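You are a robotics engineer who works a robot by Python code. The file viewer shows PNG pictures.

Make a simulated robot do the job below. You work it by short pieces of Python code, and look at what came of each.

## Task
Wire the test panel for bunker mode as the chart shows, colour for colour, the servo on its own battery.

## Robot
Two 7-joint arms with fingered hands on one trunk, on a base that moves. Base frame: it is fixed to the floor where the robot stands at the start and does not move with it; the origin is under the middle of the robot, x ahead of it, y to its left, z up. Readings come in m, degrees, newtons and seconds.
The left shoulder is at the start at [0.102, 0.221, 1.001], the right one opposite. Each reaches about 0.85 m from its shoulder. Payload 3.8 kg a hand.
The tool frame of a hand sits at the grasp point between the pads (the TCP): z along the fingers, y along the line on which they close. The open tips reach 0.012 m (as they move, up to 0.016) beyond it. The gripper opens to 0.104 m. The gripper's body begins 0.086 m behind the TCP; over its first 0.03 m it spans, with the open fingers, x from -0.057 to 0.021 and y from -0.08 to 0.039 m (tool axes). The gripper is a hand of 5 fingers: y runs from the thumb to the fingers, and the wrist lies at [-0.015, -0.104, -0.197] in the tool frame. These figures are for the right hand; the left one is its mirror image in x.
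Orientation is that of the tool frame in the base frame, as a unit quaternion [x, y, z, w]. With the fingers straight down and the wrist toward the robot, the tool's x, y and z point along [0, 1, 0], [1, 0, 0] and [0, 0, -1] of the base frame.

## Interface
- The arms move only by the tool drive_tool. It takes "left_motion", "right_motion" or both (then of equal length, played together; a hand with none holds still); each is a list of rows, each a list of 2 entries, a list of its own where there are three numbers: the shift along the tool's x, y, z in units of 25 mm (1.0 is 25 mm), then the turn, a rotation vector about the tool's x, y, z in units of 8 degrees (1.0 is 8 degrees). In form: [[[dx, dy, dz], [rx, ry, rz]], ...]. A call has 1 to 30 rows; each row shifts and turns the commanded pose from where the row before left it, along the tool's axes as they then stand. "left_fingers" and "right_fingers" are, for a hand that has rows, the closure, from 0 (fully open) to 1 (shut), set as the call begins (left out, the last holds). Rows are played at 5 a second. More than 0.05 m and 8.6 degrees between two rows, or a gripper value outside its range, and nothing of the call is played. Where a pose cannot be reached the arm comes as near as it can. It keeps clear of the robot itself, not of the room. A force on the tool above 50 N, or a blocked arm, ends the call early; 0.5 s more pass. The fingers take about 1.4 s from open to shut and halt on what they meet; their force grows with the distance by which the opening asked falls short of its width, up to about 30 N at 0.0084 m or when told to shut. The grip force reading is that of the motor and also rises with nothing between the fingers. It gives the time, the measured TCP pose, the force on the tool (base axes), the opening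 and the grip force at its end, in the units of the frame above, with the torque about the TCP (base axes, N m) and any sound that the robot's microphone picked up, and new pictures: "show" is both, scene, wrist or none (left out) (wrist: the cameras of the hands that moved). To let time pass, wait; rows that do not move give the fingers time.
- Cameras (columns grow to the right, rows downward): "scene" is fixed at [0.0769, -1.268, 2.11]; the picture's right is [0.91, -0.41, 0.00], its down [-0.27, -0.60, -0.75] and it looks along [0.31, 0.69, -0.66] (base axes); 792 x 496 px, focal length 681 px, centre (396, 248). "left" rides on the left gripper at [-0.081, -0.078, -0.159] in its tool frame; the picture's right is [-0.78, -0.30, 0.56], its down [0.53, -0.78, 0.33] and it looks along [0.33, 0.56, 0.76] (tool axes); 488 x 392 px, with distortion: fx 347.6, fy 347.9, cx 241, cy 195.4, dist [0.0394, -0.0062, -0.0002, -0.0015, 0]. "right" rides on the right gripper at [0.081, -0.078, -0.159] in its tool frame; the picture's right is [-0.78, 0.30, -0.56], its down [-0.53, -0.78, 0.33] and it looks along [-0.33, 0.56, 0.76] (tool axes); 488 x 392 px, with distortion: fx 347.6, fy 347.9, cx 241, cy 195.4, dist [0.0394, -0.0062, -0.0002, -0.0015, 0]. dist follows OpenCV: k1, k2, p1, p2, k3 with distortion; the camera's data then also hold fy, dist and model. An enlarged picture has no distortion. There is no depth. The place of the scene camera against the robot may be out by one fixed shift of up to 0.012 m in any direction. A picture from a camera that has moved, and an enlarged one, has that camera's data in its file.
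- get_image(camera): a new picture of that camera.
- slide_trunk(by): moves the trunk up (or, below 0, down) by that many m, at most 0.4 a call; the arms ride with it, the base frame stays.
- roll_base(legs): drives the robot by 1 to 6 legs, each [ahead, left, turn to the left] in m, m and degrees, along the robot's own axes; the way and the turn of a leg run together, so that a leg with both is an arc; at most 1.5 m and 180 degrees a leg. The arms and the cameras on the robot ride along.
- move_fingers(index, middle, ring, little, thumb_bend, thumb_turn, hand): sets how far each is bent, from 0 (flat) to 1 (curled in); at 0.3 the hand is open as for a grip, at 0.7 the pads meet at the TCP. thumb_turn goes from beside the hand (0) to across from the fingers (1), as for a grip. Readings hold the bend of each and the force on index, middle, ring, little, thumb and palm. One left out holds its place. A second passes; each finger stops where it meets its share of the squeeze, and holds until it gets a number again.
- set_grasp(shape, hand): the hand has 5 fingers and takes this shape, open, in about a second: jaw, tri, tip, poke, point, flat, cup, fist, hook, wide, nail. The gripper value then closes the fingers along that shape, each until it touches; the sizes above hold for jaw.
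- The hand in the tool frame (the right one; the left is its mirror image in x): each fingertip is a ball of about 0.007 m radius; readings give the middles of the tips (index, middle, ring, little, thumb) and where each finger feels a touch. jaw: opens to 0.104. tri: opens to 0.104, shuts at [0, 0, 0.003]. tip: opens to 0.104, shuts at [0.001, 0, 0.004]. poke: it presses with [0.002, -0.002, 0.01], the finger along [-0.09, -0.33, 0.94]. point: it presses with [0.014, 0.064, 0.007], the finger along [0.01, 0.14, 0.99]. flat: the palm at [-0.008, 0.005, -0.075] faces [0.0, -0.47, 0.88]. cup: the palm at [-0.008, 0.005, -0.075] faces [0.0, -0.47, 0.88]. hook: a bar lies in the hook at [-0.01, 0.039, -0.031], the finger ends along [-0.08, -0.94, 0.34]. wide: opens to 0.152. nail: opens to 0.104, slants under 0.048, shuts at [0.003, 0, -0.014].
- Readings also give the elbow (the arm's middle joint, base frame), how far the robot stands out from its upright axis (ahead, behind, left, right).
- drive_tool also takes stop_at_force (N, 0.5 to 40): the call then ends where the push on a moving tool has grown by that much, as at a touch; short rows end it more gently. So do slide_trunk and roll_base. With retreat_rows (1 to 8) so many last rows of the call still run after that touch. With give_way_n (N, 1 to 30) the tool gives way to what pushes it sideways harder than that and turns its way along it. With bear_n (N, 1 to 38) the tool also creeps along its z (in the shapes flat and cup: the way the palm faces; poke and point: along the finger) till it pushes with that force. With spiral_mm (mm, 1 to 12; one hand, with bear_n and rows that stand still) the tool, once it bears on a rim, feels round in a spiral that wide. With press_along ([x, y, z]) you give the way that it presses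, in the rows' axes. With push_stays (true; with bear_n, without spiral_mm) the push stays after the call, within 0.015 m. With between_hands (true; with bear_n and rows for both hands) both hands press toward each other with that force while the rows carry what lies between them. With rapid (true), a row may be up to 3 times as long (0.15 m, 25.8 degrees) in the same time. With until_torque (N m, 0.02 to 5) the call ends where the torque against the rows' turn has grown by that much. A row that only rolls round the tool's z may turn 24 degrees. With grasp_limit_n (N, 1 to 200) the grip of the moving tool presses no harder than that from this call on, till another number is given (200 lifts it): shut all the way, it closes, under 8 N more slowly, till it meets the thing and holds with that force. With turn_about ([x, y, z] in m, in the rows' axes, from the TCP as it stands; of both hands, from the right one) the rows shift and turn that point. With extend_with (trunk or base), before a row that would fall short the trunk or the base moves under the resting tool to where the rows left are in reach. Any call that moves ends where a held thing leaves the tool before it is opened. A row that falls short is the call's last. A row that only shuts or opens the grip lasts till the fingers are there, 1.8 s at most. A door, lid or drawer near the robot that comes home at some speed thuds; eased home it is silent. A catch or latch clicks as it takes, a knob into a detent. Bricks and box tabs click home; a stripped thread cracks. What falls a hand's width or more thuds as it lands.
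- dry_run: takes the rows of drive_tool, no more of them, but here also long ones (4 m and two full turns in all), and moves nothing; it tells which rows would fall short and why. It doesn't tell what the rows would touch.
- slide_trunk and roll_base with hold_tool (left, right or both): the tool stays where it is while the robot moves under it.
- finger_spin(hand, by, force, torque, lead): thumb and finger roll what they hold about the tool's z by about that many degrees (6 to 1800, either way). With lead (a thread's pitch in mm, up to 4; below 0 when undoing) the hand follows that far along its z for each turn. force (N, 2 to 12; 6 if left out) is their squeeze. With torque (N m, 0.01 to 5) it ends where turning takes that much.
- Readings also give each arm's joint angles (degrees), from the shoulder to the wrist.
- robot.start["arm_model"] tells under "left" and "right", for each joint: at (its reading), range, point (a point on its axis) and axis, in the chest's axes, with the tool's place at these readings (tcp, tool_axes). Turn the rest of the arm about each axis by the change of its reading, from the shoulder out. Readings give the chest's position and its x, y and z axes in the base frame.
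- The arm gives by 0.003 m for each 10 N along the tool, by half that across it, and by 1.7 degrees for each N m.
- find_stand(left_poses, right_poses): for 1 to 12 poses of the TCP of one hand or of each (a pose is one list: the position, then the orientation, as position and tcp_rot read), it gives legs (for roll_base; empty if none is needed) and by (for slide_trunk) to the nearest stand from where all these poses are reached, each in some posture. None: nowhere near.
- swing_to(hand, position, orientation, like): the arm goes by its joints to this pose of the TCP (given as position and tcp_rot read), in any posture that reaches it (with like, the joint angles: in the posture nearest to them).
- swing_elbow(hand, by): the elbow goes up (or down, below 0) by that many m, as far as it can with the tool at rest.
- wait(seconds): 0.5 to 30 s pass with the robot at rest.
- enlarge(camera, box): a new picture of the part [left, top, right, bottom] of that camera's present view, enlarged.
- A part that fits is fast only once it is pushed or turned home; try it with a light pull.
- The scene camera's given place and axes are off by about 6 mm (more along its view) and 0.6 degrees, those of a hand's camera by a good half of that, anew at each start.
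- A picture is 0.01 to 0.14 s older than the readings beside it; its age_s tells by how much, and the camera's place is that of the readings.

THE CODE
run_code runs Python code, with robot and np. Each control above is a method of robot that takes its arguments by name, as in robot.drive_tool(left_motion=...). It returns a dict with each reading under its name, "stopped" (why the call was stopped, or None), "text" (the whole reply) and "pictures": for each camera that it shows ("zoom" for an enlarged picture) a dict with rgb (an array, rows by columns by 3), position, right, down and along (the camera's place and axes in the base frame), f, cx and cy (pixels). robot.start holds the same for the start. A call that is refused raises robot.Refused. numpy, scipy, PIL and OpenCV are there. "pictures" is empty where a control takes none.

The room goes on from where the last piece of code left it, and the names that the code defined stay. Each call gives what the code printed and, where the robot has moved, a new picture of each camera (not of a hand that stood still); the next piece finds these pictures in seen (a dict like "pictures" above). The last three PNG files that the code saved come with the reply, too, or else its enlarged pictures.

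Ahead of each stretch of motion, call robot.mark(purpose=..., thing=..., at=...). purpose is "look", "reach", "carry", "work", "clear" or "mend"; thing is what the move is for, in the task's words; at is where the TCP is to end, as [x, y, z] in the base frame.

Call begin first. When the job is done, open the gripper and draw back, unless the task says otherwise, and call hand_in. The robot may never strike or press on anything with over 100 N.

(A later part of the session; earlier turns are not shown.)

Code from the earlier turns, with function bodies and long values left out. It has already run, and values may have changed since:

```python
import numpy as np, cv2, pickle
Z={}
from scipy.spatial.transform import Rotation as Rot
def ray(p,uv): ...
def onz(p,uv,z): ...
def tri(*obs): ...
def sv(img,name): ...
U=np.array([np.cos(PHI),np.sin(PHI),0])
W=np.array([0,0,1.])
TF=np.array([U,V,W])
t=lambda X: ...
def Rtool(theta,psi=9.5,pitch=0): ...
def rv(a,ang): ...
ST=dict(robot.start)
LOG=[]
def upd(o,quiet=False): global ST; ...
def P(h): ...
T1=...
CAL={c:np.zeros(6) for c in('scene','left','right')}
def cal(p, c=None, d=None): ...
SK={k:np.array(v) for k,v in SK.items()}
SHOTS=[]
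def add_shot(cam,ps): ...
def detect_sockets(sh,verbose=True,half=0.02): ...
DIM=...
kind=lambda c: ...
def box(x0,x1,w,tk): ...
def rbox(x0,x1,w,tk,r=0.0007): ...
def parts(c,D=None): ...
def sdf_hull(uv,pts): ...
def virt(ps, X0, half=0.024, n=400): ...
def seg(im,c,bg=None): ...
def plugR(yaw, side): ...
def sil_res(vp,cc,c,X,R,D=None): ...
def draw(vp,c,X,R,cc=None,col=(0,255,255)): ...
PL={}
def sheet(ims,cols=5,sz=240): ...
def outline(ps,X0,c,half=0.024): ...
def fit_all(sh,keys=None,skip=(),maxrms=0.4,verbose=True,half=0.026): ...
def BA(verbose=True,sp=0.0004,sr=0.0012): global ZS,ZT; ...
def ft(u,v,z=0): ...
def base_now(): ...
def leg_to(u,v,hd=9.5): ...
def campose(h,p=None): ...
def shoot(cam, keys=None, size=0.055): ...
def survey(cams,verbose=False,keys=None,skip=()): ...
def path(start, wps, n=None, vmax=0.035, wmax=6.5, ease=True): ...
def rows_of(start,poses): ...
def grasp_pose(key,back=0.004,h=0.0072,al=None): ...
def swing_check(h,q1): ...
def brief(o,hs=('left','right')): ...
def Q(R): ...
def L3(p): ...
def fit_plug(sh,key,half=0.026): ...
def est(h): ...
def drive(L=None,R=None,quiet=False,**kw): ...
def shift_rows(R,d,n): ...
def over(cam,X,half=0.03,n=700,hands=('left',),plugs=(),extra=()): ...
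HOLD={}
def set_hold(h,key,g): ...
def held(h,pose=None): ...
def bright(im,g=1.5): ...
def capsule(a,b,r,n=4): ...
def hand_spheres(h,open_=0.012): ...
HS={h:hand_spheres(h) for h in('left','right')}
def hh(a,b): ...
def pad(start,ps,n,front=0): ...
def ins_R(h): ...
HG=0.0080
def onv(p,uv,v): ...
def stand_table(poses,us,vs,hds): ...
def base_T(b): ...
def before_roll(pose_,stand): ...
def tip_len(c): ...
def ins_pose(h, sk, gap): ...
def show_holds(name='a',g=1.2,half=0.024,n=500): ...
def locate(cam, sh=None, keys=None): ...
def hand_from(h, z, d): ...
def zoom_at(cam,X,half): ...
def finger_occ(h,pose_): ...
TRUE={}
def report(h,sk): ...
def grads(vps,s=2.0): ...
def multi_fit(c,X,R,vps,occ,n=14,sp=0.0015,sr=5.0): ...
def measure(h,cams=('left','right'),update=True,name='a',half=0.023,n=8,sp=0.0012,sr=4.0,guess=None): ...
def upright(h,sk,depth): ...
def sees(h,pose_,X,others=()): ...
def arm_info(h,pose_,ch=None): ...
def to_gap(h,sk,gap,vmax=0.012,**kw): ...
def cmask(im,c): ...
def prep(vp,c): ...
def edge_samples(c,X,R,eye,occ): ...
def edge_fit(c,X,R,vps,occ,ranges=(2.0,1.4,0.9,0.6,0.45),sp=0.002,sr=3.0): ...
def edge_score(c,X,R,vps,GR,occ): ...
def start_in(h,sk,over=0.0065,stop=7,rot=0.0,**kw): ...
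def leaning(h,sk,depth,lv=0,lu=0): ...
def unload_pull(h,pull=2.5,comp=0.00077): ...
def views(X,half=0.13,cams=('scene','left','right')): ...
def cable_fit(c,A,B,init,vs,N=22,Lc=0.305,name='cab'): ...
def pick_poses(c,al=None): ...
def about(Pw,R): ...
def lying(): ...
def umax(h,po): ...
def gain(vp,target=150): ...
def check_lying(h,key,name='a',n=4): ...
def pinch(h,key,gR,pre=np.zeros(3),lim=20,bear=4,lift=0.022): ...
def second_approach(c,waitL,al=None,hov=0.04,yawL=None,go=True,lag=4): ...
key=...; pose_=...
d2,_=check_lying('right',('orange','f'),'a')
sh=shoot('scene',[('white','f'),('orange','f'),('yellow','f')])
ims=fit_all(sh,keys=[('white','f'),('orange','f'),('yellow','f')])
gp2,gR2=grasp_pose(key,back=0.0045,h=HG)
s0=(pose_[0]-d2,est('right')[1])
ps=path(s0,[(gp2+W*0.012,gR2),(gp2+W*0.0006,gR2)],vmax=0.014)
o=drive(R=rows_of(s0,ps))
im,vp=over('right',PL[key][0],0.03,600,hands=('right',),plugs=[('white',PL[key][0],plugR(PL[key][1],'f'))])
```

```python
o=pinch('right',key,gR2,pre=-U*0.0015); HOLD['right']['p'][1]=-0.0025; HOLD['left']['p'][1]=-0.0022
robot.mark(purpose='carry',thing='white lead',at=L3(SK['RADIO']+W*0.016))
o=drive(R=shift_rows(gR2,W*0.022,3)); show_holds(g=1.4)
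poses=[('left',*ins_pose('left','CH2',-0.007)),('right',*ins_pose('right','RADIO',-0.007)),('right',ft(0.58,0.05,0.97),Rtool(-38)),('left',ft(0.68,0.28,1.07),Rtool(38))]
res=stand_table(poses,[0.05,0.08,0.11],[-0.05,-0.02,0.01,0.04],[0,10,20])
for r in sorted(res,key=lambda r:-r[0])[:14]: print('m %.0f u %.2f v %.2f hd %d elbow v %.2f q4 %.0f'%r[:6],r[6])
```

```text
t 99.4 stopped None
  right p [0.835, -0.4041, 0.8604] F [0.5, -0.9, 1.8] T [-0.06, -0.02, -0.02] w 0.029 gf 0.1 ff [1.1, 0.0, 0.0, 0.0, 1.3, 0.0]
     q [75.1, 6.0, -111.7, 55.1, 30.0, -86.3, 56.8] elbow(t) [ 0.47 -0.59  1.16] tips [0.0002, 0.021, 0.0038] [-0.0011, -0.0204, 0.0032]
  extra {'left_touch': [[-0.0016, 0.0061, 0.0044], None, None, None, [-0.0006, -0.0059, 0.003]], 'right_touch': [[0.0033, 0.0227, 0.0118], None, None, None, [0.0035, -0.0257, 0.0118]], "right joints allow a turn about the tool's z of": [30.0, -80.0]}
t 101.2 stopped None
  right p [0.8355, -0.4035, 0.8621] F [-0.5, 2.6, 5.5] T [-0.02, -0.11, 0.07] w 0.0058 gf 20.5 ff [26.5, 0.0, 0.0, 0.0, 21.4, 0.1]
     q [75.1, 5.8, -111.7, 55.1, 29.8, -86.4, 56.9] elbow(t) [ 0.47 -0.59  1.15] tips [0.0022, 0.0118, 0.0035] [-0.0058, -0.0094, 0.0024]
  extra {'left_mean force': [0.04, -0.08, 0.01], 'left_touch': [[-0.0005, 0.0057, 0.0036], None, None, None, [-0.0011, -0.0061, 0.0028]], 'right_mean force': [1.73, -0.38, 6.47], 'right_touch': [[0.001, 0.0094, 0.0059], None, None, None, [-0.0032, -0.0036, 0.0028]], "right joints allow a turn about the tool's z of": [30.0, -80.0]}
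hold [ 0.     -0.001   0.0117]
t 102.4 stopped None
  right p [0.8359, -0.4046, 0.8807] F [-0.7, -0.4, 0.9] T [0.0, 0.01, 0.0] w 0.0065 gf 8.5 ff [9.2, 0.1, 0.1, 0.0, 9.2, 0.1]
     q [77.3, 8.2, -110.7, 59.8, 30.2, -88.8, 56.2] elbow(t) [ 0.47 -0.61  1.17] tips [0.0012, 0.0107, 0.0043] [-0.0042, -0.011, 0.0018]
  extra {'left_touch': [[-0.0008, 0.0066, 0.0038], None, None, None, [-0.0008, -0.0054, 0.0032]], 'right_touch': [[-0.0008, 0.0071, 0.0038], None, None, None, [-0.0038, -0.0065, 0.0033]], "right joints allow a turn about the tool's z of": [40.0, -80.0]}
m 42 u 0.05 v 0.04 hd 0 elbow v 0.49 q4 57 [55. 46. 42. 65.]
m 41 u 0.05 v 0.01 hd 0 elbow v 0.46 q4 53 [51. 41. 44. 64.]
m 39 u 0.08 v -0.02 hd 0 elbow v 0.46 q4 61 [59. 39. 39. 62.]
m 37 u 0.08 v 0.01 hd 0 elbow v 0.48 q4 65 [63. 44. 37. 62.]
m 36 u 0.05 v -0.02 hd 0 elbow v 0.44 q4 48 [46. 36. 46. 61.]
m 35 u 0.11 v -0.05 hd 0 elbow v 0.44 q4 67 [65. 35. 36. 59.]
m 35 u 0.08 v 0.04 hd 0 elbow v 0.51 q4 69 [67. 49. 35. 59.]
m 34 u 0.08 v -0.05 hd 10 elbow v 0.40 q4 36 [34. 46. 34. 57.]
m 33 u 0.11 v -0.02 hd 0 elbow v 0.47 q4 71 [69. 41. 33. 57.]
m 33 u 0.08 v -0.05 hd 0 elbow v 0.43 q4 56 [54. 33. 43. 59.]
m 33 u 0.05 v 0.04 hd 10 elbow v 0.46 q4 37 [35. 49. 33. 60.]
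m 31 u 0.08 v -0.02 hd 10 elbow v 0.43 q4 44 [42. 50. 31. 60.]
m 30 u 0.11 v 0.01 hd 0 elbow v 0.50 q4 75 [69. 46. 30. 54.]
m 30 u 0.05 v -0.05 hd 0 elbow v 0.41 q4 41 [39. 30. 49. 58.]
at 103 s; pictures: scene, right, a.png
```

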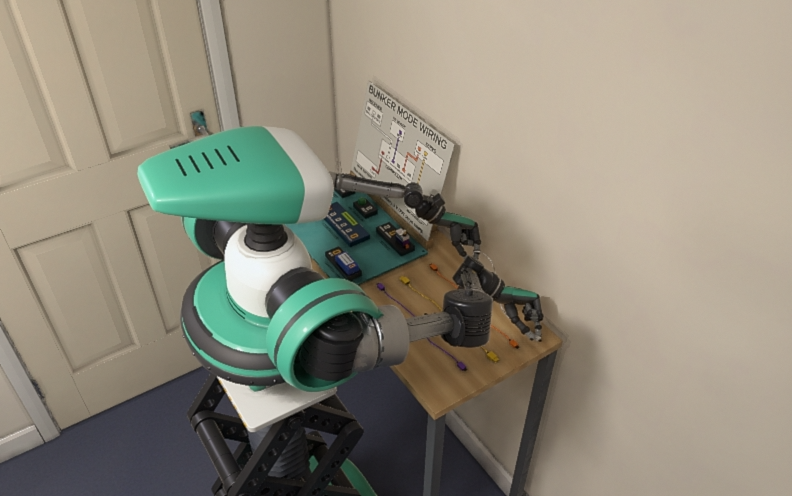

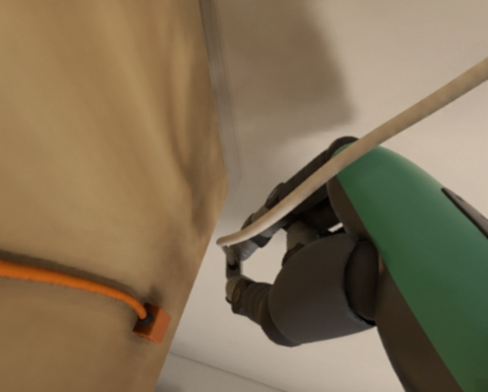

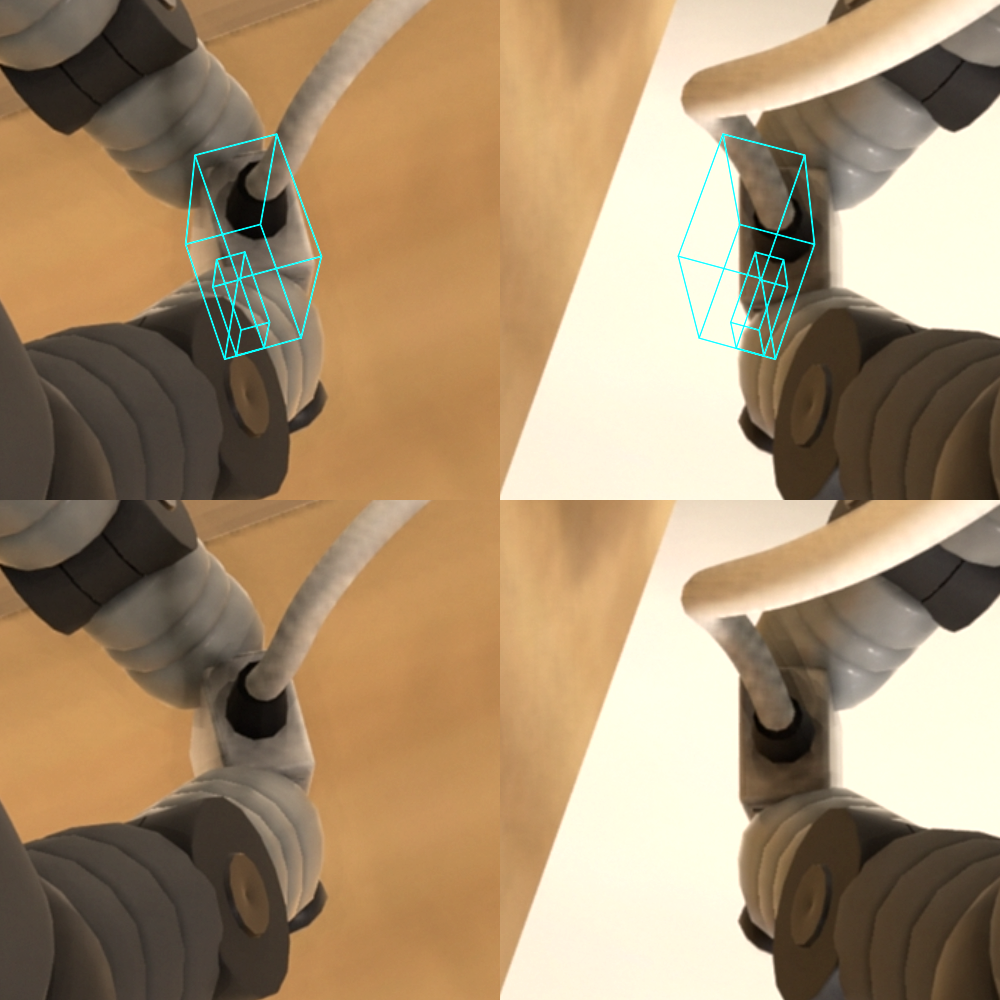

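```python
_cm=cmask
def cmask(im,c):
    if c!='white': return _cm(im,c)
    hsv=cv2.cvtColor(cv2.GaussianBlur(im,(0,0),1.0),cv2.COLOR_RGB2HSV_FULL).astype(float); H=hsv[...,0]*360/256
    return cv2.morphologyEx((((hsv[...,1]<125)&((H<60)|(H>300)|(hsv[...,1]<40)))&(hsv[...,2]>45)).astype(np.uint8),cv2.MORPH_OPEN,np.ones((5,5),np.uint8))
def finger_occ(h,pose_):
    p,R=pose_; w=DIM[kind(HOLD[h]['c'])]['w']/2 if h in HOLD else 0.015
    ft_=np.array(ST[h+'_fingertips']); ti=np.array([ft_[0][0],w+0.0025,0.0045]); tt=np.array([ft_[4][0],-w-0.0068,0.003])
    S=capsule(ti,(0,0.028,-0.025),0.007,8)+capsule(tt,(tt[0]*0.7,tt[1]-0.0135,-0.012),0.0085,6)+capsule((tt[0]*0.7,tt[1]-0.0135,-0.012),(0,-0.03,-0.048),0.011,6)
    return p+np.array([s[0] for s in S])@R.T,np.array([s[1] for s in S])
def own_fit(h,spin=0,shift=(0,0,0),n=10,name='a'):
    z=zoom_at(h,held(h)[1],0.02); pose_=campose(h,z); c,X,R=held(h,pose_); vp=virt([cal(z)],X,0.02,560)
    Rz=rv(pose_[1][:,2],np.radians(spin)); X2,R2,ims,e=multi_fit(c,X+pose_[1]@np.array(shift),Rz@R,[vp],finger_occ(h,pose_),n,0.0008,3.0)
    o=vp['position']; X2=o+(X2-o)*np.linalg.norm(X-o)/np.linalg.norm(X2-o)
    print(h,'p',pose_[1].T@(X2-pose_[0]),'turn in tool axes',np.degrees(Rot.from_matrix(pose_[1].T@R2@R.T@pose_[1]).as_rotvec()).round(1)); sv(bright(ims[0],1.3),name)
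    return dict(c=c,p=pose_[1].T@(X2-pose_[0]),R=pose_[1].T@R2)
hr=own_fit('right',-15,(-0.002,0,0),name='a'); hl=own_fit('left',0,name='b')
```

```text
scores [72, 72, 72, 72, 56, 53, 49, 21, 5, -32]
right p [-0.0024 -0.001   0.0098] turn in tool axes [ 12.7   2.6 -12.8]
scores [65, 65, 65, 60, 59, 54, 52, 46, 45, 31]
left p [ 0.0024 -0.0059  0.0103] turn in tool axes [23.4  7.7 -1.8]
at 103 s; pictures: a.png, b.png
```

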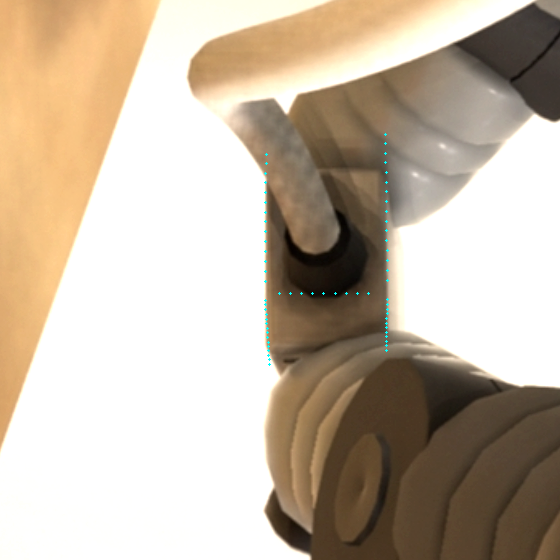

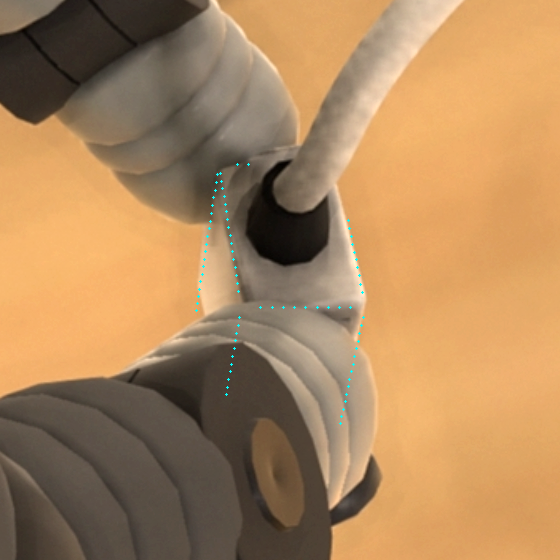

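```python
HOLD['right']['R']=rv(W,np.radians(-15))@HOLD['right']['R']; HOLD['right']['p']=np.array([-0.002,-0.002,0.0098])
c2=cal(Z['c2'],'scene'); c3=cal(Z['c3'],'left')
a=t(tri((c2,(457,379)),(c3,(343,202)))[0]); b=t(tri((c2,(555,84)),(c3,(207,46)))[0]); print(a,b)
sl=(b[0]-a[0])/(b[2]-a[2]); chart_u=lambda z:a[0]+sl*(z-a[2]); print([round(chart_u(z),3) for z in(0.88,0.95,1.0,1.1,1.2)])
ch=cal(Z['chart'],'scene')
def onchart(p,uv):
    o,d=ray(p,uv); o=t(o);d=t(d); s=(a[0]+sl*(o[2]-a[2])-o[0])/(d[0]-sl*d[2]); return o+d*s
print(onchart(ch,(518,207)),onchart(ch,(448,470)),onchart(ch,(282,32)))
CHART=(a.copy(),sl)
rx=cal(Z['rx'],'scene'); print('ant',t(onz(rx,(301,78),0.868)),t(onz(rx,(434,205),0.868)))
kk=cal(Z['s'],'scene'); print('ant top',onv(kk,(459,172),0.305),onv(kk,(529,238),0.222))
```

```text
[ 0.7601 -0.0009  0.9435] [ 0.7987 -0.0159  1.0985]
[np.float64(0.744), np.float64(0.762), np.float64(0.774), np.float64(0.799), np.float64(0.824)]
[ 0.8165 -0.1131  1.17  ] [ 0.7455 -0.1173  0.8851] [0.8168 0.301  1.1711]
ant [0.7135 0.3073 0.868 ] [0.713  0.2181 0.868 ]
ant top [0.7085 0.305  0.9276] [0.719  0.222  0.9114]
at 103 s; pictures: none, as the robot has not moved
```

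```python
def both(wL,wR,go=True,minclear=0.025,lagL=0,lagR=0,vmax=0.035,wmax=7.5,**kw):
    sL=est('left'); sR=est('right')
    pl=path(sL,wL,vmax=vmax,wmax=wmax) if wL else [sL]; pr=path(sR,wR,vmax=vmax,wmax=wmax) if wR else [sR]; n=max(len(pl)+lagL,len(pr)+lagR)
    if wL: pl=path(sL,wL,n=n-lagL,vmax=vmax,wmax=wmax)
    if wR: pr=path(sR,wR,n=n-lagR,vmax=vmax,wmax=wmax)
    A=pad(sL,pl,n,lagL); B=pad(sR,pr,n,lagR); cl=min(hh(a,b) for a,b in zip(A,B)); ds=[np.linalg.norm(a[0]-b[0]) for a,b in zip(A,B)]
    cc=min(chart_clear('left',a) for a in A),min(chart_clear('right',b) for b in B)
    m={}
    if wL: m['left_motion']=rows_of(sL,A)
    if wR: m['right_motion']=rows_of(sR,B)
    d=robot.dry_run(**m)['text']; print(n,'rows; hands clear %.3f; apart %.3f..%.3f; chart %.3f %.3f;'%(cl,min(ds),max(ds),*cc),d.split('\n')[0])
    if go and d.startswith('every') and cl>minclear and min(cc)>0.004: return drive(L=m.get('left_motion'),R=m.get('right_motion'),**kw)
    print('NOT MOVED')
def chart_clear(h,po):
    C=(po[0]+HS[h][0]@po[1].T)@TF.T; r=HS[h][1]; face=np.where((C[:,1]>-0.118-r)&(C[:,1]<0.30+r)&(C[:,2]<1.18+r),CHART[0][0]+CHART[1]*(C[:,2]-CHART[0][2]),0.843)
    return min((face-C[:,0]-r).min(),(0.56-C[:,1]-r).min())
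stand=(0.08,-0.04,0)
o=both([(ft(0.722,-0.25,0.985),ins_R('left'))],[(ft(0.675,-0.475,0.975),ins_R('right'))])
if o:
    show_holds(g=1.3)
```

```text
17 rows; hands clear 0.056; apart 0.230..0.262; chart 0.033 0.042; every row is in reach
t 106.6 stopped None
  left p [0.7537, -0.1265, 0.9851] F [0.0, -0.5, 0.2] T [0.0, 0.0, 0.03] w 0.0078 gf 8.6 ff [8.9, 0.0, 0.1, 0.0, 8.9, 0.1]
     q [67.0, 57.5, -77.9, 100.9, 68.8, -32.4, 60.2] elbow(t) [0.36 0.08 1.18] tips [-0.0015, 0.0101, 0.0036] [0.0002, -0.0117, 0.0017]
  right p [0.7455, -0.3572, 0.9759] F [-0.1, -0.2, -0.3] T [-0.02, -0.02, 0.01] w 0.0061 gf 8.8 ff [9.2, 0.0, 0.0, 0.0, 9.3, 0.0]
     q [67.1, 59.7, -79.9, 112.1, 54.0, -43.1, 88.6] elbow(t) [ 0.35 -0.82  1.18] tips [0.0024, 0.0095, 0.0035] [-0.0079, -0.0113, 0.0025]
  extra {'left_touch': [[-0.0011, 0.0062, 0.0034], None, None, None, [0.0001, -0.007, 0.0032]], 'right_touch': [[-0.0007, 0.0066, 0.0037], None, None, None, [-0.0054, -0.0053, 0.0016]], "left joints allow a turn about the tool's z of": [10.0, -150.0], "right joints allow a turn about the tool's z of": [130.0, -30.0]}
at 107 s; pictures: scene, right, left, a.png
```

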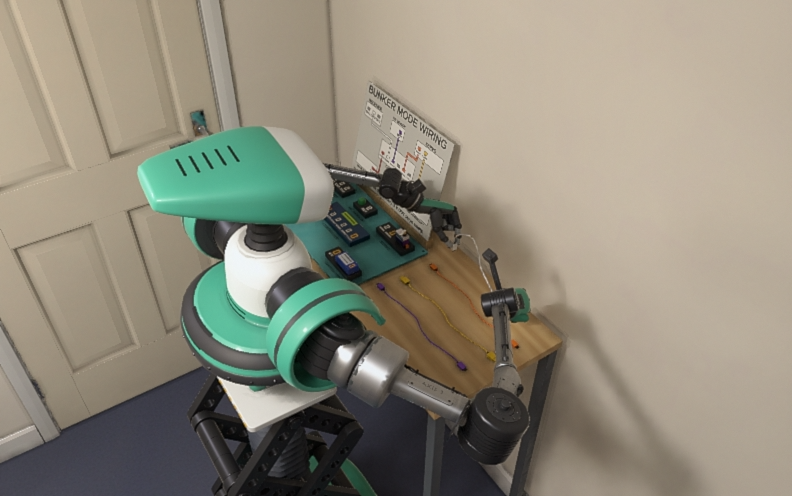

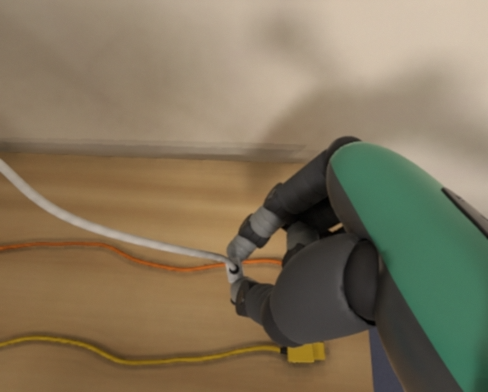

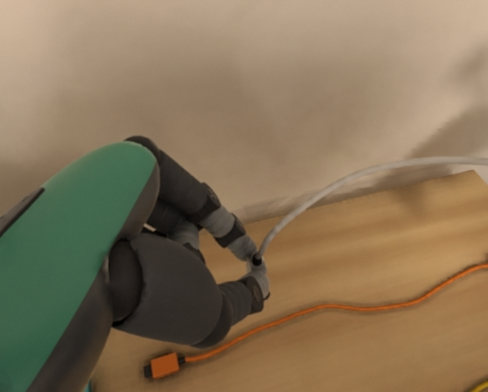

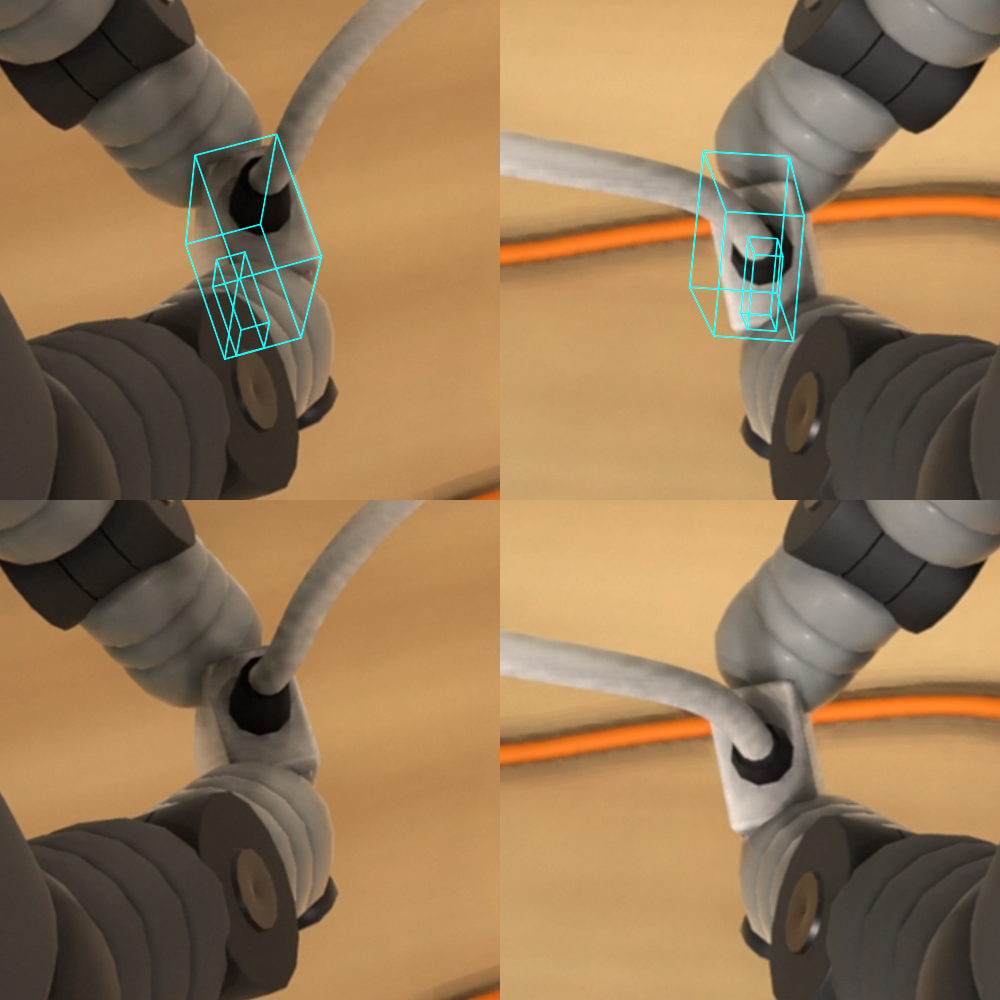

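```python
for l in LOG:
    print(l['clock'],'L',l['left_bend'][0],l['left_bend'][4:],l['left_fingertips'][0][0],l['left_fingertips'][4][0],l['left_finger_force'],'| R',l['right_bend'][0],l['right_bend'][4:],l['right_fingertips'][0][0],l['right_fingertips'][4][0],l['right_finger_force'])
hp=held('right'); im,vp=over('scene',hp[1],0.05,600,hands=()); im2,vp2=over('right',hp[1],0.02,600,hands=()); sv(np.hstack([im,im2]),'a')
```

```text
0.9 L 0.31 [0.3, 0.97] -0.0012 0.0005 0.0 | R 0.3 [0.3, 0.97] 0.0064 0.0004 0.0
1.8 L 0.3 [0.3, 0.97] -0.0001 -0.0006 0.1 | R 0.31 [0.3, 0.97] 0.0007 0.0004 0.0
5.3 L 0.3 [0.3, 0.97] -0.0001 -0.0006 0.0 | R 0.3 [0.3, 0.97] 0.0009 0.0003 0.1
8.5 L 0.3 [0.3, 0.97] -0.0001 -0.0006 0.0 | R 0.3 [0.3, 0.97] 0.0009 0.0003 0.1
11.8 L 0.3 [0.3, 0.97] -0.0001 -0.0006 0.0 | R 0.3 [0.3, 0.97] -0.0005 0.0003 0.0
15.5 L 0.56 [0.57, 1.0] 0.0002 -0.0002 0.0 | R 0.3 [0.3, 0.97] -0.0005 0.0003 0.1
17.2 L 0.56 [0.57, 1.0] 0.0002 -0.0002 0.0 | R 0.3 [0.3, 0.97] -0.0005 0.0003 0.0
18.9 L 0.57 [0.57, 1.0] 0.0002 -0.0002 0.1 | R 0.3 [0.3, 0.97] -0.0005 0.0003 0.0
21.7 L 0.65 [0.65, 1.0] -0.0011 0.0 20.4 | R 0.3 [0.3, 0.97] -0.0005 0.0003 0.1
22.9 L 0.66 [0.64, 1.0] -0.0011 -0.0004 8.5 | R 0.3 [0.3, 0.97] -0.0005 0.0003 0.1
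27.7 L 0.65 [0.64, 1.0] -0.0011 -0.0006 9.0 | R 0.58 [0.58, 1.0] 0.0 0.0 0.0
29.1 L 0.65 [0.64, 1.0] -0.0011 -0.0006 9.5 | R 0.58 [0.58, 1.0] 0.0 0.0 0.1
31.0 L 0.65 [0.64, 1.0] -0.0011 -0.0006 8.6 | R 0.64 [0.66, 1.0] 0.0013 0.0005 14.2
32.1 L 0.65 [0.64, 1.0] -0.0011 -0.0006 9.0 | R 0.64 [0.66, 1.0] 0.0013 -0.0003 5.6
35.9 L 0.65 [0.65, 1.0] -0.0024 -0.0017 9.4 | R 0.64 [0.66, 1.0] 0.0013 0.0014 6.3
38.5 L 0.65 [0.65, 1.0] -0.0024 -0.0017 9.0 | R 0.64 [0.66, 1.0] 0.0013 0.0014 6.7
40.0 L 0.65 [0.65, 1.0] -0.0025 -0.0005 9.3 | R 0.64 [0.66, 1.0] 0.0013 0.0014 6.3
41.3 L 0.65 [0.65, 1.0] -0.0006 -0.0005 9.0 | R 0.64 [0.66, 1.0] 0.0013 0.0014 6.1
43.1 L 0.65 [0.65, 1.0] -0.0017 -0.001 19.8 | R 0.64 [0.66, 1.0] 0.0013 0.0014 6.0
46.1 L 0.66 [0.64, 1.0] -0.0006 -0.0015 20.2 | R 0.64 [0.66, 1.0] -0.0003 0.0014 6.1
48.4 L 0.65 [0.64, 1.0] -0.001 -0.0019 29.9 | R 0.64 [0.66, 1.0] -0.0003 0.0005 6.0
50.8 L 0.66 [0.64, 1.0] -0.001 -0.0022 29.5 | R 0.64 [0.66, 1.0] -0.0003 0.0005 6.1
52.4 L 0.64 [0.64, 1.0] -0.001 0.0003 30.5 | R 0.64 [0.66, 1.0] -0.0003 0.0005 6.7
54.5 L 0.57 [0.57, 1.0] -0.0001 0.0002 0.1 | R 0.64 [0.66, 1.0] -0.0003 0.0005 6.2
58.2 L 0.57 [0.57, 1.0] -0.0001 0.0002 0.1 | R 0.63 [0.66, 1.0] 0.0006 0.0 6.0
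60.0 L 0.57 [0.57, 1.0] -0.0001 0.0002 0.0 | R 0.65 [0.65, 1.0] 0.0007 0.0003 5.9
62.7 L 0.57 [0.57, 1.0] -0.0001 0.0002 0.1 | R 0.65 [0.65, 1.0] 0.0032 0.0011 14.4
64.7 L 0.57 [0.57, 1.0] -0.0001 0.0002 0.0 | R 0.64 [0.66, 1.0] 0.0007 0.0019 29.9
67.0 L 0.57 [0.57, 1.0] -0.0001 0.0002 0.1 | R 0.63 [0.66, 1.0] 0.0003 0.0027 29.7
68.7 L 0.57 [0.57, 1.0] -0.0001 0.0002 0.1 | R 0.64 [0.65, 1.0] 0.0002 0.0033 29.7
70.9 L 0.57 [0.57, 1.0] -0.0001 0.0002 0.0 | R 0.58 [0.59, 1.0] 0.0 0.0009 0.0
73.4 L 0.57 [0.57, 1.0] -0.0001 0.0002 0.1 | R 0.58 [0.59, 1.0] -0.0003 -0.0001 0.0
75.1 L 0.57 [0.57, 1.0] -0.0001 0.0002 0.0 | R 0.59 [0.59, 1.0] 0.0008 -0.0001 0.1
77.2 L 0.57 [0.57, 1.0] -0.0001 0.0002 0.0 | R 0.57 [0.59, 1.0] 0.0008 -0.0001 0.1
80.9 L 0.59 [0.59, 1.0] 0.0 -0.0003 0.1 | R 0.58 [0.59, 1.0] -0.0001 -0.0003 0.2
83.7 L 0.59 [0.59, 1.0] 0.0 -0.0003 0.0 | R 0.58 [0.59, 1.0] -0.0001 -0.0003 0.0
86.4 L 0.59 [0.59, 1.0] 0.0 -0.0003 0.0 | R 0.58 [0.59, 1.0] -0.0001 -0.0003 0.1
89.0 L 0.59 [0.59, 1.0] 0.0 -0.0003 0.0 | R 0.58 [0.59, 1.0] -0.0001 -0.0003 0.0
89.7 L 0.59 [0.59, 1.0] 0.0 -0.0003 0.0 | R 0.58 [0.59, 1.0] -0.0001 -0.0003 0.0
91.4 L 0.65 [0.67, 1.0] -0.0014 0.0007 20.4 | R 0.58 [0.59, 1.0] -0.0001 -0.0003 0.1
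92.5 L 0.66 [0.66, 1.0] -0.001 -0.0007 8.9 | R 0.58 [0.59, 1.0] -0.0001 -0.0003 0.0
97.2 L 0.65 [0.67, 1.0] -0.0006 -0.0012 8.8 | R 0.58 [0.59, 1.0] -0.0001 -0.0003 0.2
98.5 L 0.65 [0.67, 1.0] -0.0006 -0.0012 9.5 | R 0.58 [0.59, 1.0] -0.0001 -0.0003 0.0
99.4 L 0.65 [0.67, 1.0] -0.0006 -0.0012 9.0 | R 0.59 [0.59, 1.0] 0.0002 -0.0011 0.1
101.2 L 0.65 [0.67, 1.0] -0.0006 -0.0012 9.2 | R 0.66 [0.68, 1.0] 0.0022 -0.0058 20.5
102.4 L 0.65 [0.67, 1.0] -0.0006 0.0006 9.6 | R 0.66 [0.67, 1.0] 0.0012 -0.0042 8.5
106.6 L 0.66 [0.66, 1.0] -0.0015 0.0002 8.6 | R 0.68 [0.67, 1.0] 0.0024 -0.0079 8.8
at 107 s; pictures: a.png
```

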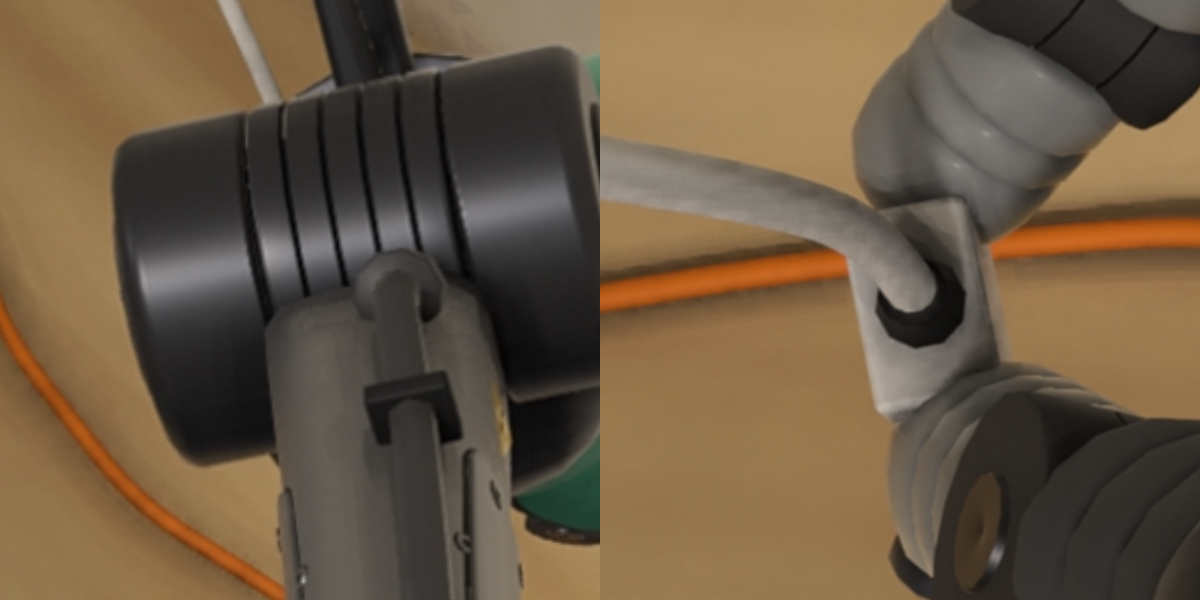

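```python
o=upd(robot.wait(seconds=2),True); brief(o,['right'])
im3,vp3=over('right',hp[1],0.02,600,hands=()); sv(np.hstack([im2,im3]),'a')
```

```text
t 108.6 stopped None
  right p [0.7454, -0.3572, 0.9756] F [-0.3, 0.2, 0.7] T [0.03, -0.01, 0.01] w 0.0061 gf 8.7 ff [9.2, 0.1, 0.0, 0.0, 9.2, 0.1]
     q [67.1, 59.7, -79.9, 112.1, 54.0, -43.1, 88.6] elbow(t) [ 0.35 -0.82  1.18] tips [0.0024, 0.0095, 0.0035] [-0.0079, -0.0113, 0.0025]
  extra {'left_mean force': [0.11, 0.15, -0.01], 'left_touch': [[-0.0009, 0.0059, 0.0044], None, None, None, [-0.0002, -0.0063, 0.0027]], 'right_mean force': [0.03, -0.07, 0.04], 'right_touch': [[0.0002, 0.0053, 0.0034], None, None, None, [-0.0046, -0.0065, 0.0021]]}
at 109 s; pictures: scene, a.png
```

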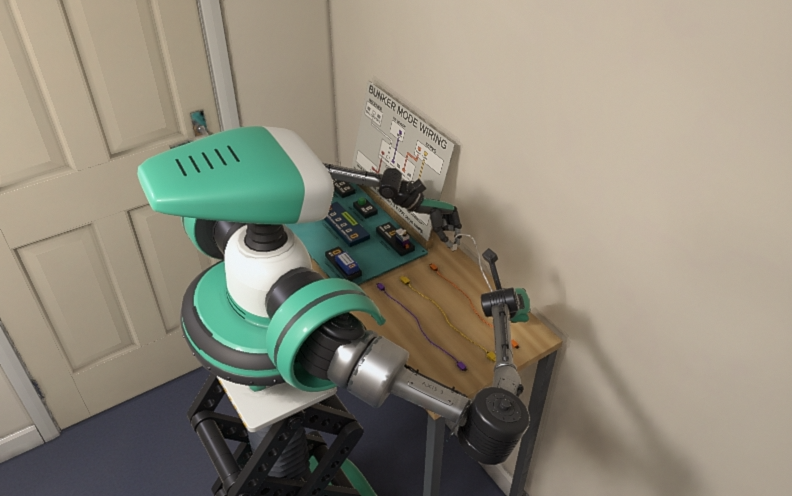

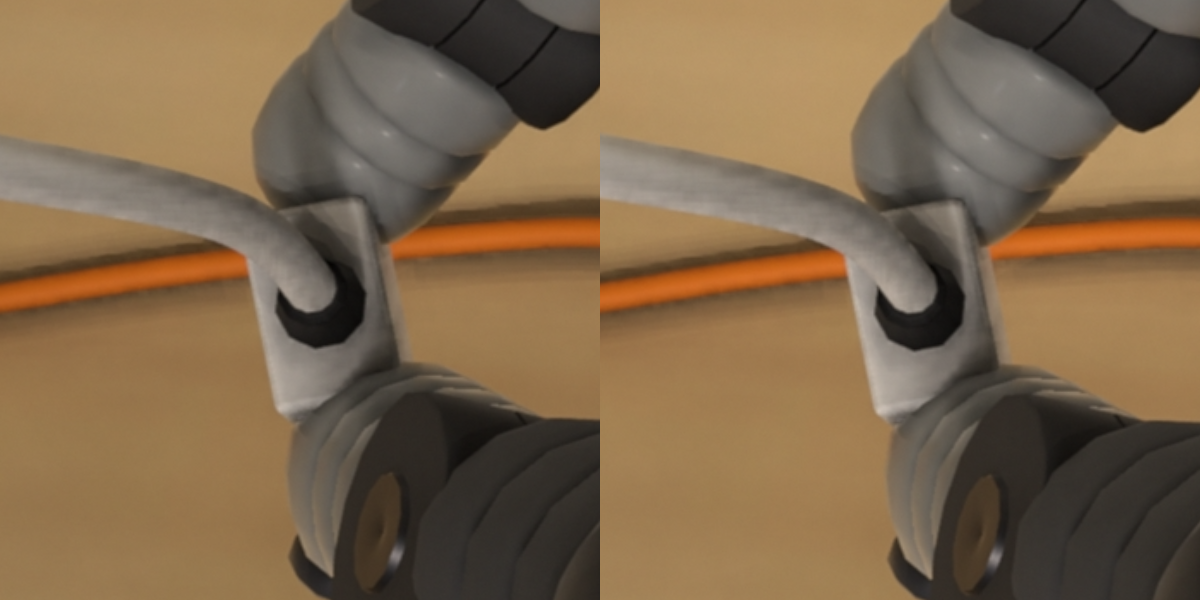

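```python
Rn=Rtool(52).T@plugR(9.5,'f'); HOLD['right']['R']=rv(W,np.radians(-30))@Rn; HOLD['right']['p']=np.array([-0.0035,-0.002,0.008])
robot.mark(purpose='carry',thing='white lead to receiver CH 2',at=L3(ins_pose('left','CH2',-0.007)[0]))
o=upd(robot.roll_base(legs=[leg_to(stand[0],stand[1],9.5+stand[2])]),True); brief(o); print(t([*base_now()[:2],0]),base_now()[2],t(P('left')),t(P('right')))
vs=views(SK['CPOW']+W*0.05)
cab=cable_fit('red',SK['CPOW']+W*0.025,SK['74']+W*0.025,[ft(0.59,0.18,1.0),ft(0.555,0.195,1.03),ft(0.52,0.21,1.0)],vs); CAB={'red':cab}
print(np.array([t(p) for p in cab[::2]]).round(3))
```

```text
t 111.8 stopped None
  left p [0.6139, 0.1817, 0.9854] F [0.0, 0.0, -0.2] T [-0.04, -0.02, -0.01] w 0.0078 gf 8.9 ff [9.0, 0.0, 0.1, 0.1, 8.8, 0.0]
     q [67.0, 57.5, -77.9, 100.9, 68.7, -32.4, 60.3] elbow(t) [0.27 0.41 1.18] tips [-0.0015, 0.0101, 0.0036] [0.0002, -0.0117, 0.0017]
  right p [0.607, -0.0487, 0.9757] F [0.3, 0.0, -0.2] T [0.0, -0.01, 0.0] w 0.0061 gf 8.5 ff [9.2, 0.0, 0.0, 0.0, 9.1, 0.1]
     q [67.2, 59.7, -79.8, 112.0, 54.7, -43.3, 88.2] elbow(t) [ 0.27 -0.5   1.18] tips [0.0024, 0.0095, 0.0035] [-0.0079, -0.0113, 0.0025]
  extra {'left_touch': [[-0.0008, 0.0061, 0.0042], None, None, None, [-0.0003, -0.0062, 0.0031]], 'right_touch': [[0.0, 0.0056, 0.0036], None, None, None, [-0.0048, -0.0059, 0.002]]}
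[ 0.0864 -0.0439  0.    ] 9.2 [0.6355 0.0779 0.9854] [ 0.5906 -0.1482  0.9757]
[[0.588 0.174 0.902]
 [0.589 0.175 0.931]
 [0.594 0.176 0.959]
 [0.598 0.181 0.987]
 [0.592 0.193 1.011]
 [0.574 0.21  1.025]
 [0.551 0.225 1.019]
 [0.533 0.226 0.997]
 [0.523 0.221 0.971]
 [0.517 0.214 0.944]
 [0.513 0.208 0.916]]
at 112 s; pictures: scene, right, left, cab.png
```

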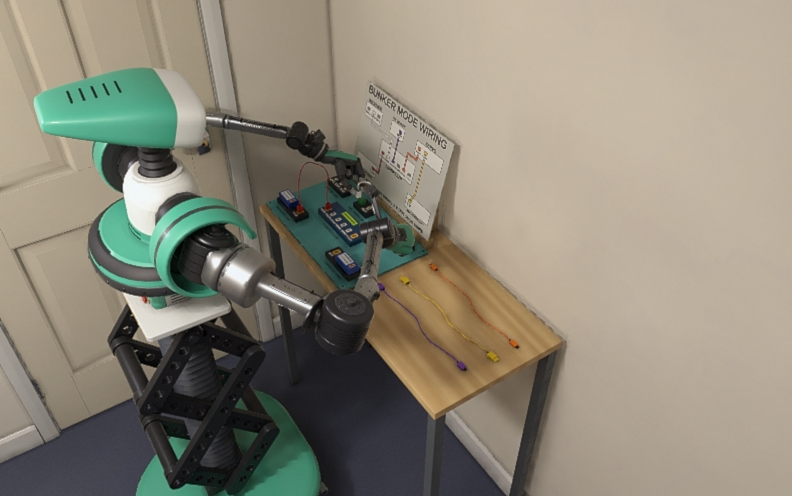

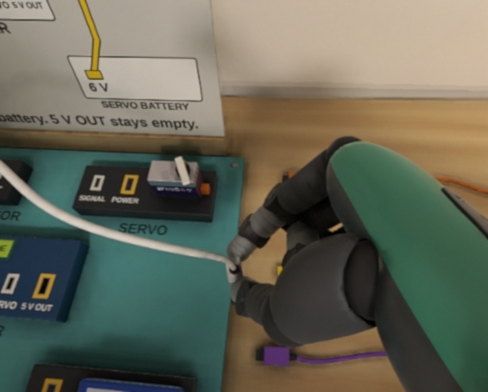

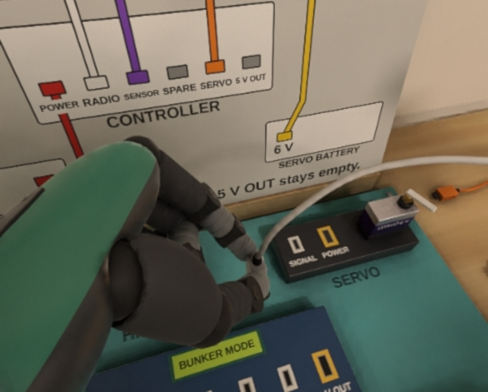

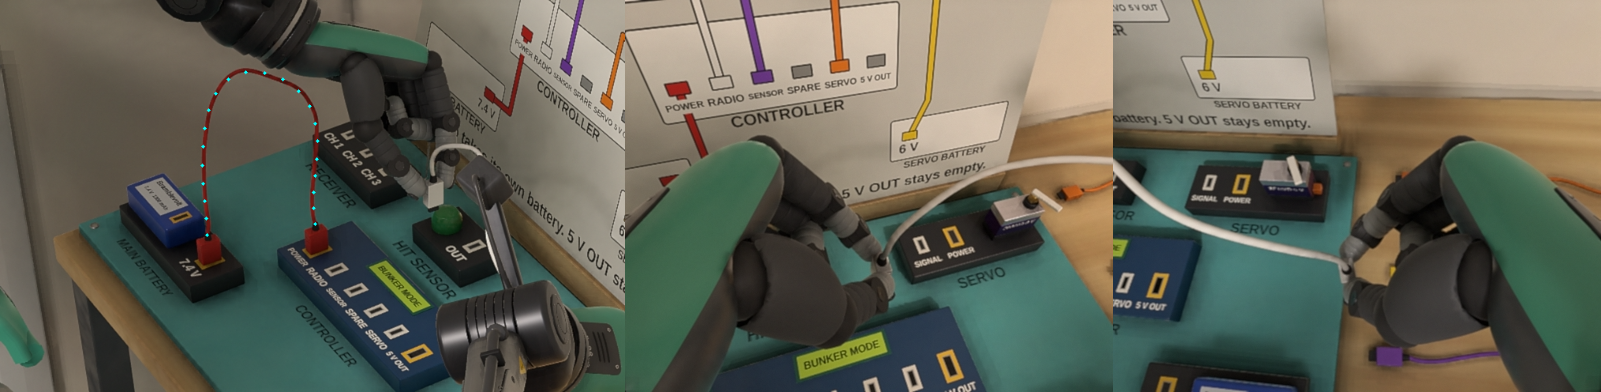

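```python
def cable_clear(h,po,names=None):
    C=po[0]+HS[h][0]@po[1].T; out=9
    for k,cb in CAB.items():
        if names and k not in names: continue
        d=np.vstack([cb,(cb[1:]+cb[:-1])/2]); out=min(out,(np.linalg.norm(d[:,None]-C[None],axis=2)-HS[h][1]).min())
    return out
SC=cal(T1['scene'][0],'scene')['position']
def scene_sees(X,hands):
    m=9
    for h,(q,S) in hands:
        C=q+HS[h][0]@S.T; r=HS[h][1]; k=np.linalg.norm(C-X,axis=1)>0.035; d=SC-X; d=d/np.linalg.norm(d); a=np.clip((C-X)@d,0,9); m=min(m,(np.linalg.norm(C-X-a[:,None]*d,axis=1)-r)[k].min())
    return m
gL=ins_pose('left','CH2',-0.007); X=SK['CH2']+W*0.012; Rr=est('right')[1]; res=[]
for u in np.arange(0.48,0.62,0.02):
    for v in np.arange(0.04,0.15,0.02):
        for z in(0.94,0.96):
            po=(ft(u,v,z),Rr); d=np.linalg.norm(po[0]-gL[0])
            if d>0.245: continue
            res.append((sees('right',po,X,[('left',gL)])[0],u,v,z,d,scene_sees(X,[('right',po)]),cable_clear('right',po),hh(gL,po)))
for r in sorted(res,key=lambda r:-min(r[0],r[6]))[:12]: print('vis %.3f u %.2f v %.2f z %.2f dist %.3f scene %.3f red %.3f hh %.3f'%r)
print(cable_clear('left',gL))
```

```text
vis 0.029 u 0.52 v 0.10 z 0.94 dist 0.244 scene 0.040 red 0.086 hh 0.208
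vis 0.029 u 0.52 v 0.12 z 0.94 dist 0.231 scene 0.037 red 0.071 hh 0.194
vis 0.029 u 0.52 v 0.12 z 0.96 dist 0.236 scene 0.026 red 0.074 hh 0.199
vis 0.029 u 0.54 v 0.10 z 0.94 dist 0.231 scene 0.029 red 0.075 hh 0.196
vis 0.029 u 0.54 v 0.10 z 0.96 dist 0.236 scene 0.013 red 0.078 hh 0.201
vis 0.029 u 0.54 v 0.12 z 0.94 dist 0.217 scene 0.022 red 0.058 hh 0.181
vis 0.029 u 0.54 v 0.12 z 0.96 dist 0.222 scene 0.009 red 0.061 hh 0.186
vis 0.029 u 0.56 v 0.08 z 0.94 dist 0.234 scene 0.025 red 0.088 hh 0.202
vis 0.029 u 0.56 v 0.08 z 0.96 dist 0.239 scene 0.012 red 0.090 hh 0.207
vis 0.029 u 0.56 v 0.10 z 0.94 dist 0.218 scene 0.023 red 0.069 hh 0.185
vis 0.029 u 0.56 v 0.10 z 0.96 dist 0.223 scene 0.007 red 0.070 hh 0.190
vis 0.029 u 0.56 v 0.12 z 0.94 dist 0.203 scene 0.012 red 0.050 hh 0.169
0.08747683156191216
at 112 s; pictures: none, as the robot has not moved
```

```python
g=ins_pose('left','CH2',0.035); Rl=g[1]
wL=[(ft(0.683,0.15,0.985),Rl),(ft(0.688,0.24,0.975),Rl),g]
print([round(cable_clear('left',p),3) for p in path(est('left'),wL)])
o=both(wL,[(ft(0.555,0.085,0.94),Rr)])
def grab(h,cams=('left','right','scene'),half=0.021,n=560):
    c,X,R=held(h); D={}; Zs={}
    for cam in cams:
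        z=zoom_at(cam,X+R[:,0]*0.003,half)
        if z is None: print(cam,'does not see it'); continue
        D[cam]=locate(cam)[0] if cam!='scene' else CAL['scene']; Zs[cam]=z
    pose_=hand_from(h,Zs[h],D[h]); c,X,R=held(h,pose_); TRUE[h]=pose_
    return [virt([cal(Zs[cam],cam,D[cam])],X+R[:,0]*0.003,half,n) for cam in Zs]
def gridim(vp,g=1.3):
    im=bright(vp['rgb'],g); n=len(im)
    for a in range(0,n,50):
        cv2.line(im,(a,0),(a,6),(255,255,0),1); cv2.putText(im,str(a),(a+2,16),0,0.33,(255,255,0),1); cv2.line(im,(0,a),(6,a),(255,255,0),1); cv2.putText(im,str(a),(8,a+4),0,0.33,(255,255,0),1)
    return im
if o:
    vps=grab('left'); c,X,R=held('left',TRUE['left'])
    sv(np.vstack([np.hstack([gridim(v) for v in vps]),np.hstack([bright(draw(v,c,X,R),1.3) for v in vps])]),'a')
```

```text
[np.float64(0.025), np.float64(0.021), np.float64(0.026), np.float64(0.041), np.float64(0.052), np.float64(0.064), np.float64(0.082), np.float64(0.099), np.float64(0.112), np.float64(0.112)]
10 rows; hands clear 0.196; apart 0.229..0.241; chart 0.031 0.146; every row is in reach
t 114.2 stopped None
  left p [0.6371, 0.3779, 0.9356] F [0.4, -0.3, 0.4] T [-0.01, 0.0, 0.0] w 0.0063 gf 8.5 ff [8.5, 0.0, 0.0, 0.0, 8.6, 0.0]
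     q [58.0, 56.5, -65.0, 65.0, 116.6, -40.1, -3.9] elbow(t) [0.27 0.41 1.16] tips [-0.0015, 0.0123, 0.0046] [-0.0012, -0.0104, 0.0015]
  right p [0.5337, 0.1741, 0.9398] F [0.2, 0.8, 0.1] T [0.01, -0.01, -0.01] w 0.0052 gf 9.0 ff [8.5, 0.0, 0.1, 0.0, 8.5, 0.1]
     q [62.3, 21.4, -82.8, 100.8, 28.3, -61.1, 113.0] elbow(t) [ 0.35 -0.34  1.11] tips [0.0032, 0.0103, 0.0046] [-0.0084, -0.0104, 0.0019]
  extra {'left_touch': [[-0.0014, 0.0069, 0.0036], None, None, None, [-0.0008, -0.0057, 0.0036]], 'right_touch': [[0.0, 0.007, 0.0038], None, None, None, [-0.0044, -0.0051, 0.0021]], "left joints allow a turn about the tool's z of": [40.0, -100.0], "right joints allow a turn about the tool's z of": [120.0, -360.0]}
left located on 2 marks: shift [-0.2 -0.3 -0.8] turn [ 0.02 -0.   -0.04] rms 0.17
right located on 3 marks: shift [-0.1 -1.6  0.3] turn [ 0.   -0.03  0.06] rms 0.28
at 114 s; pictures: scene, right, left, a.png
```

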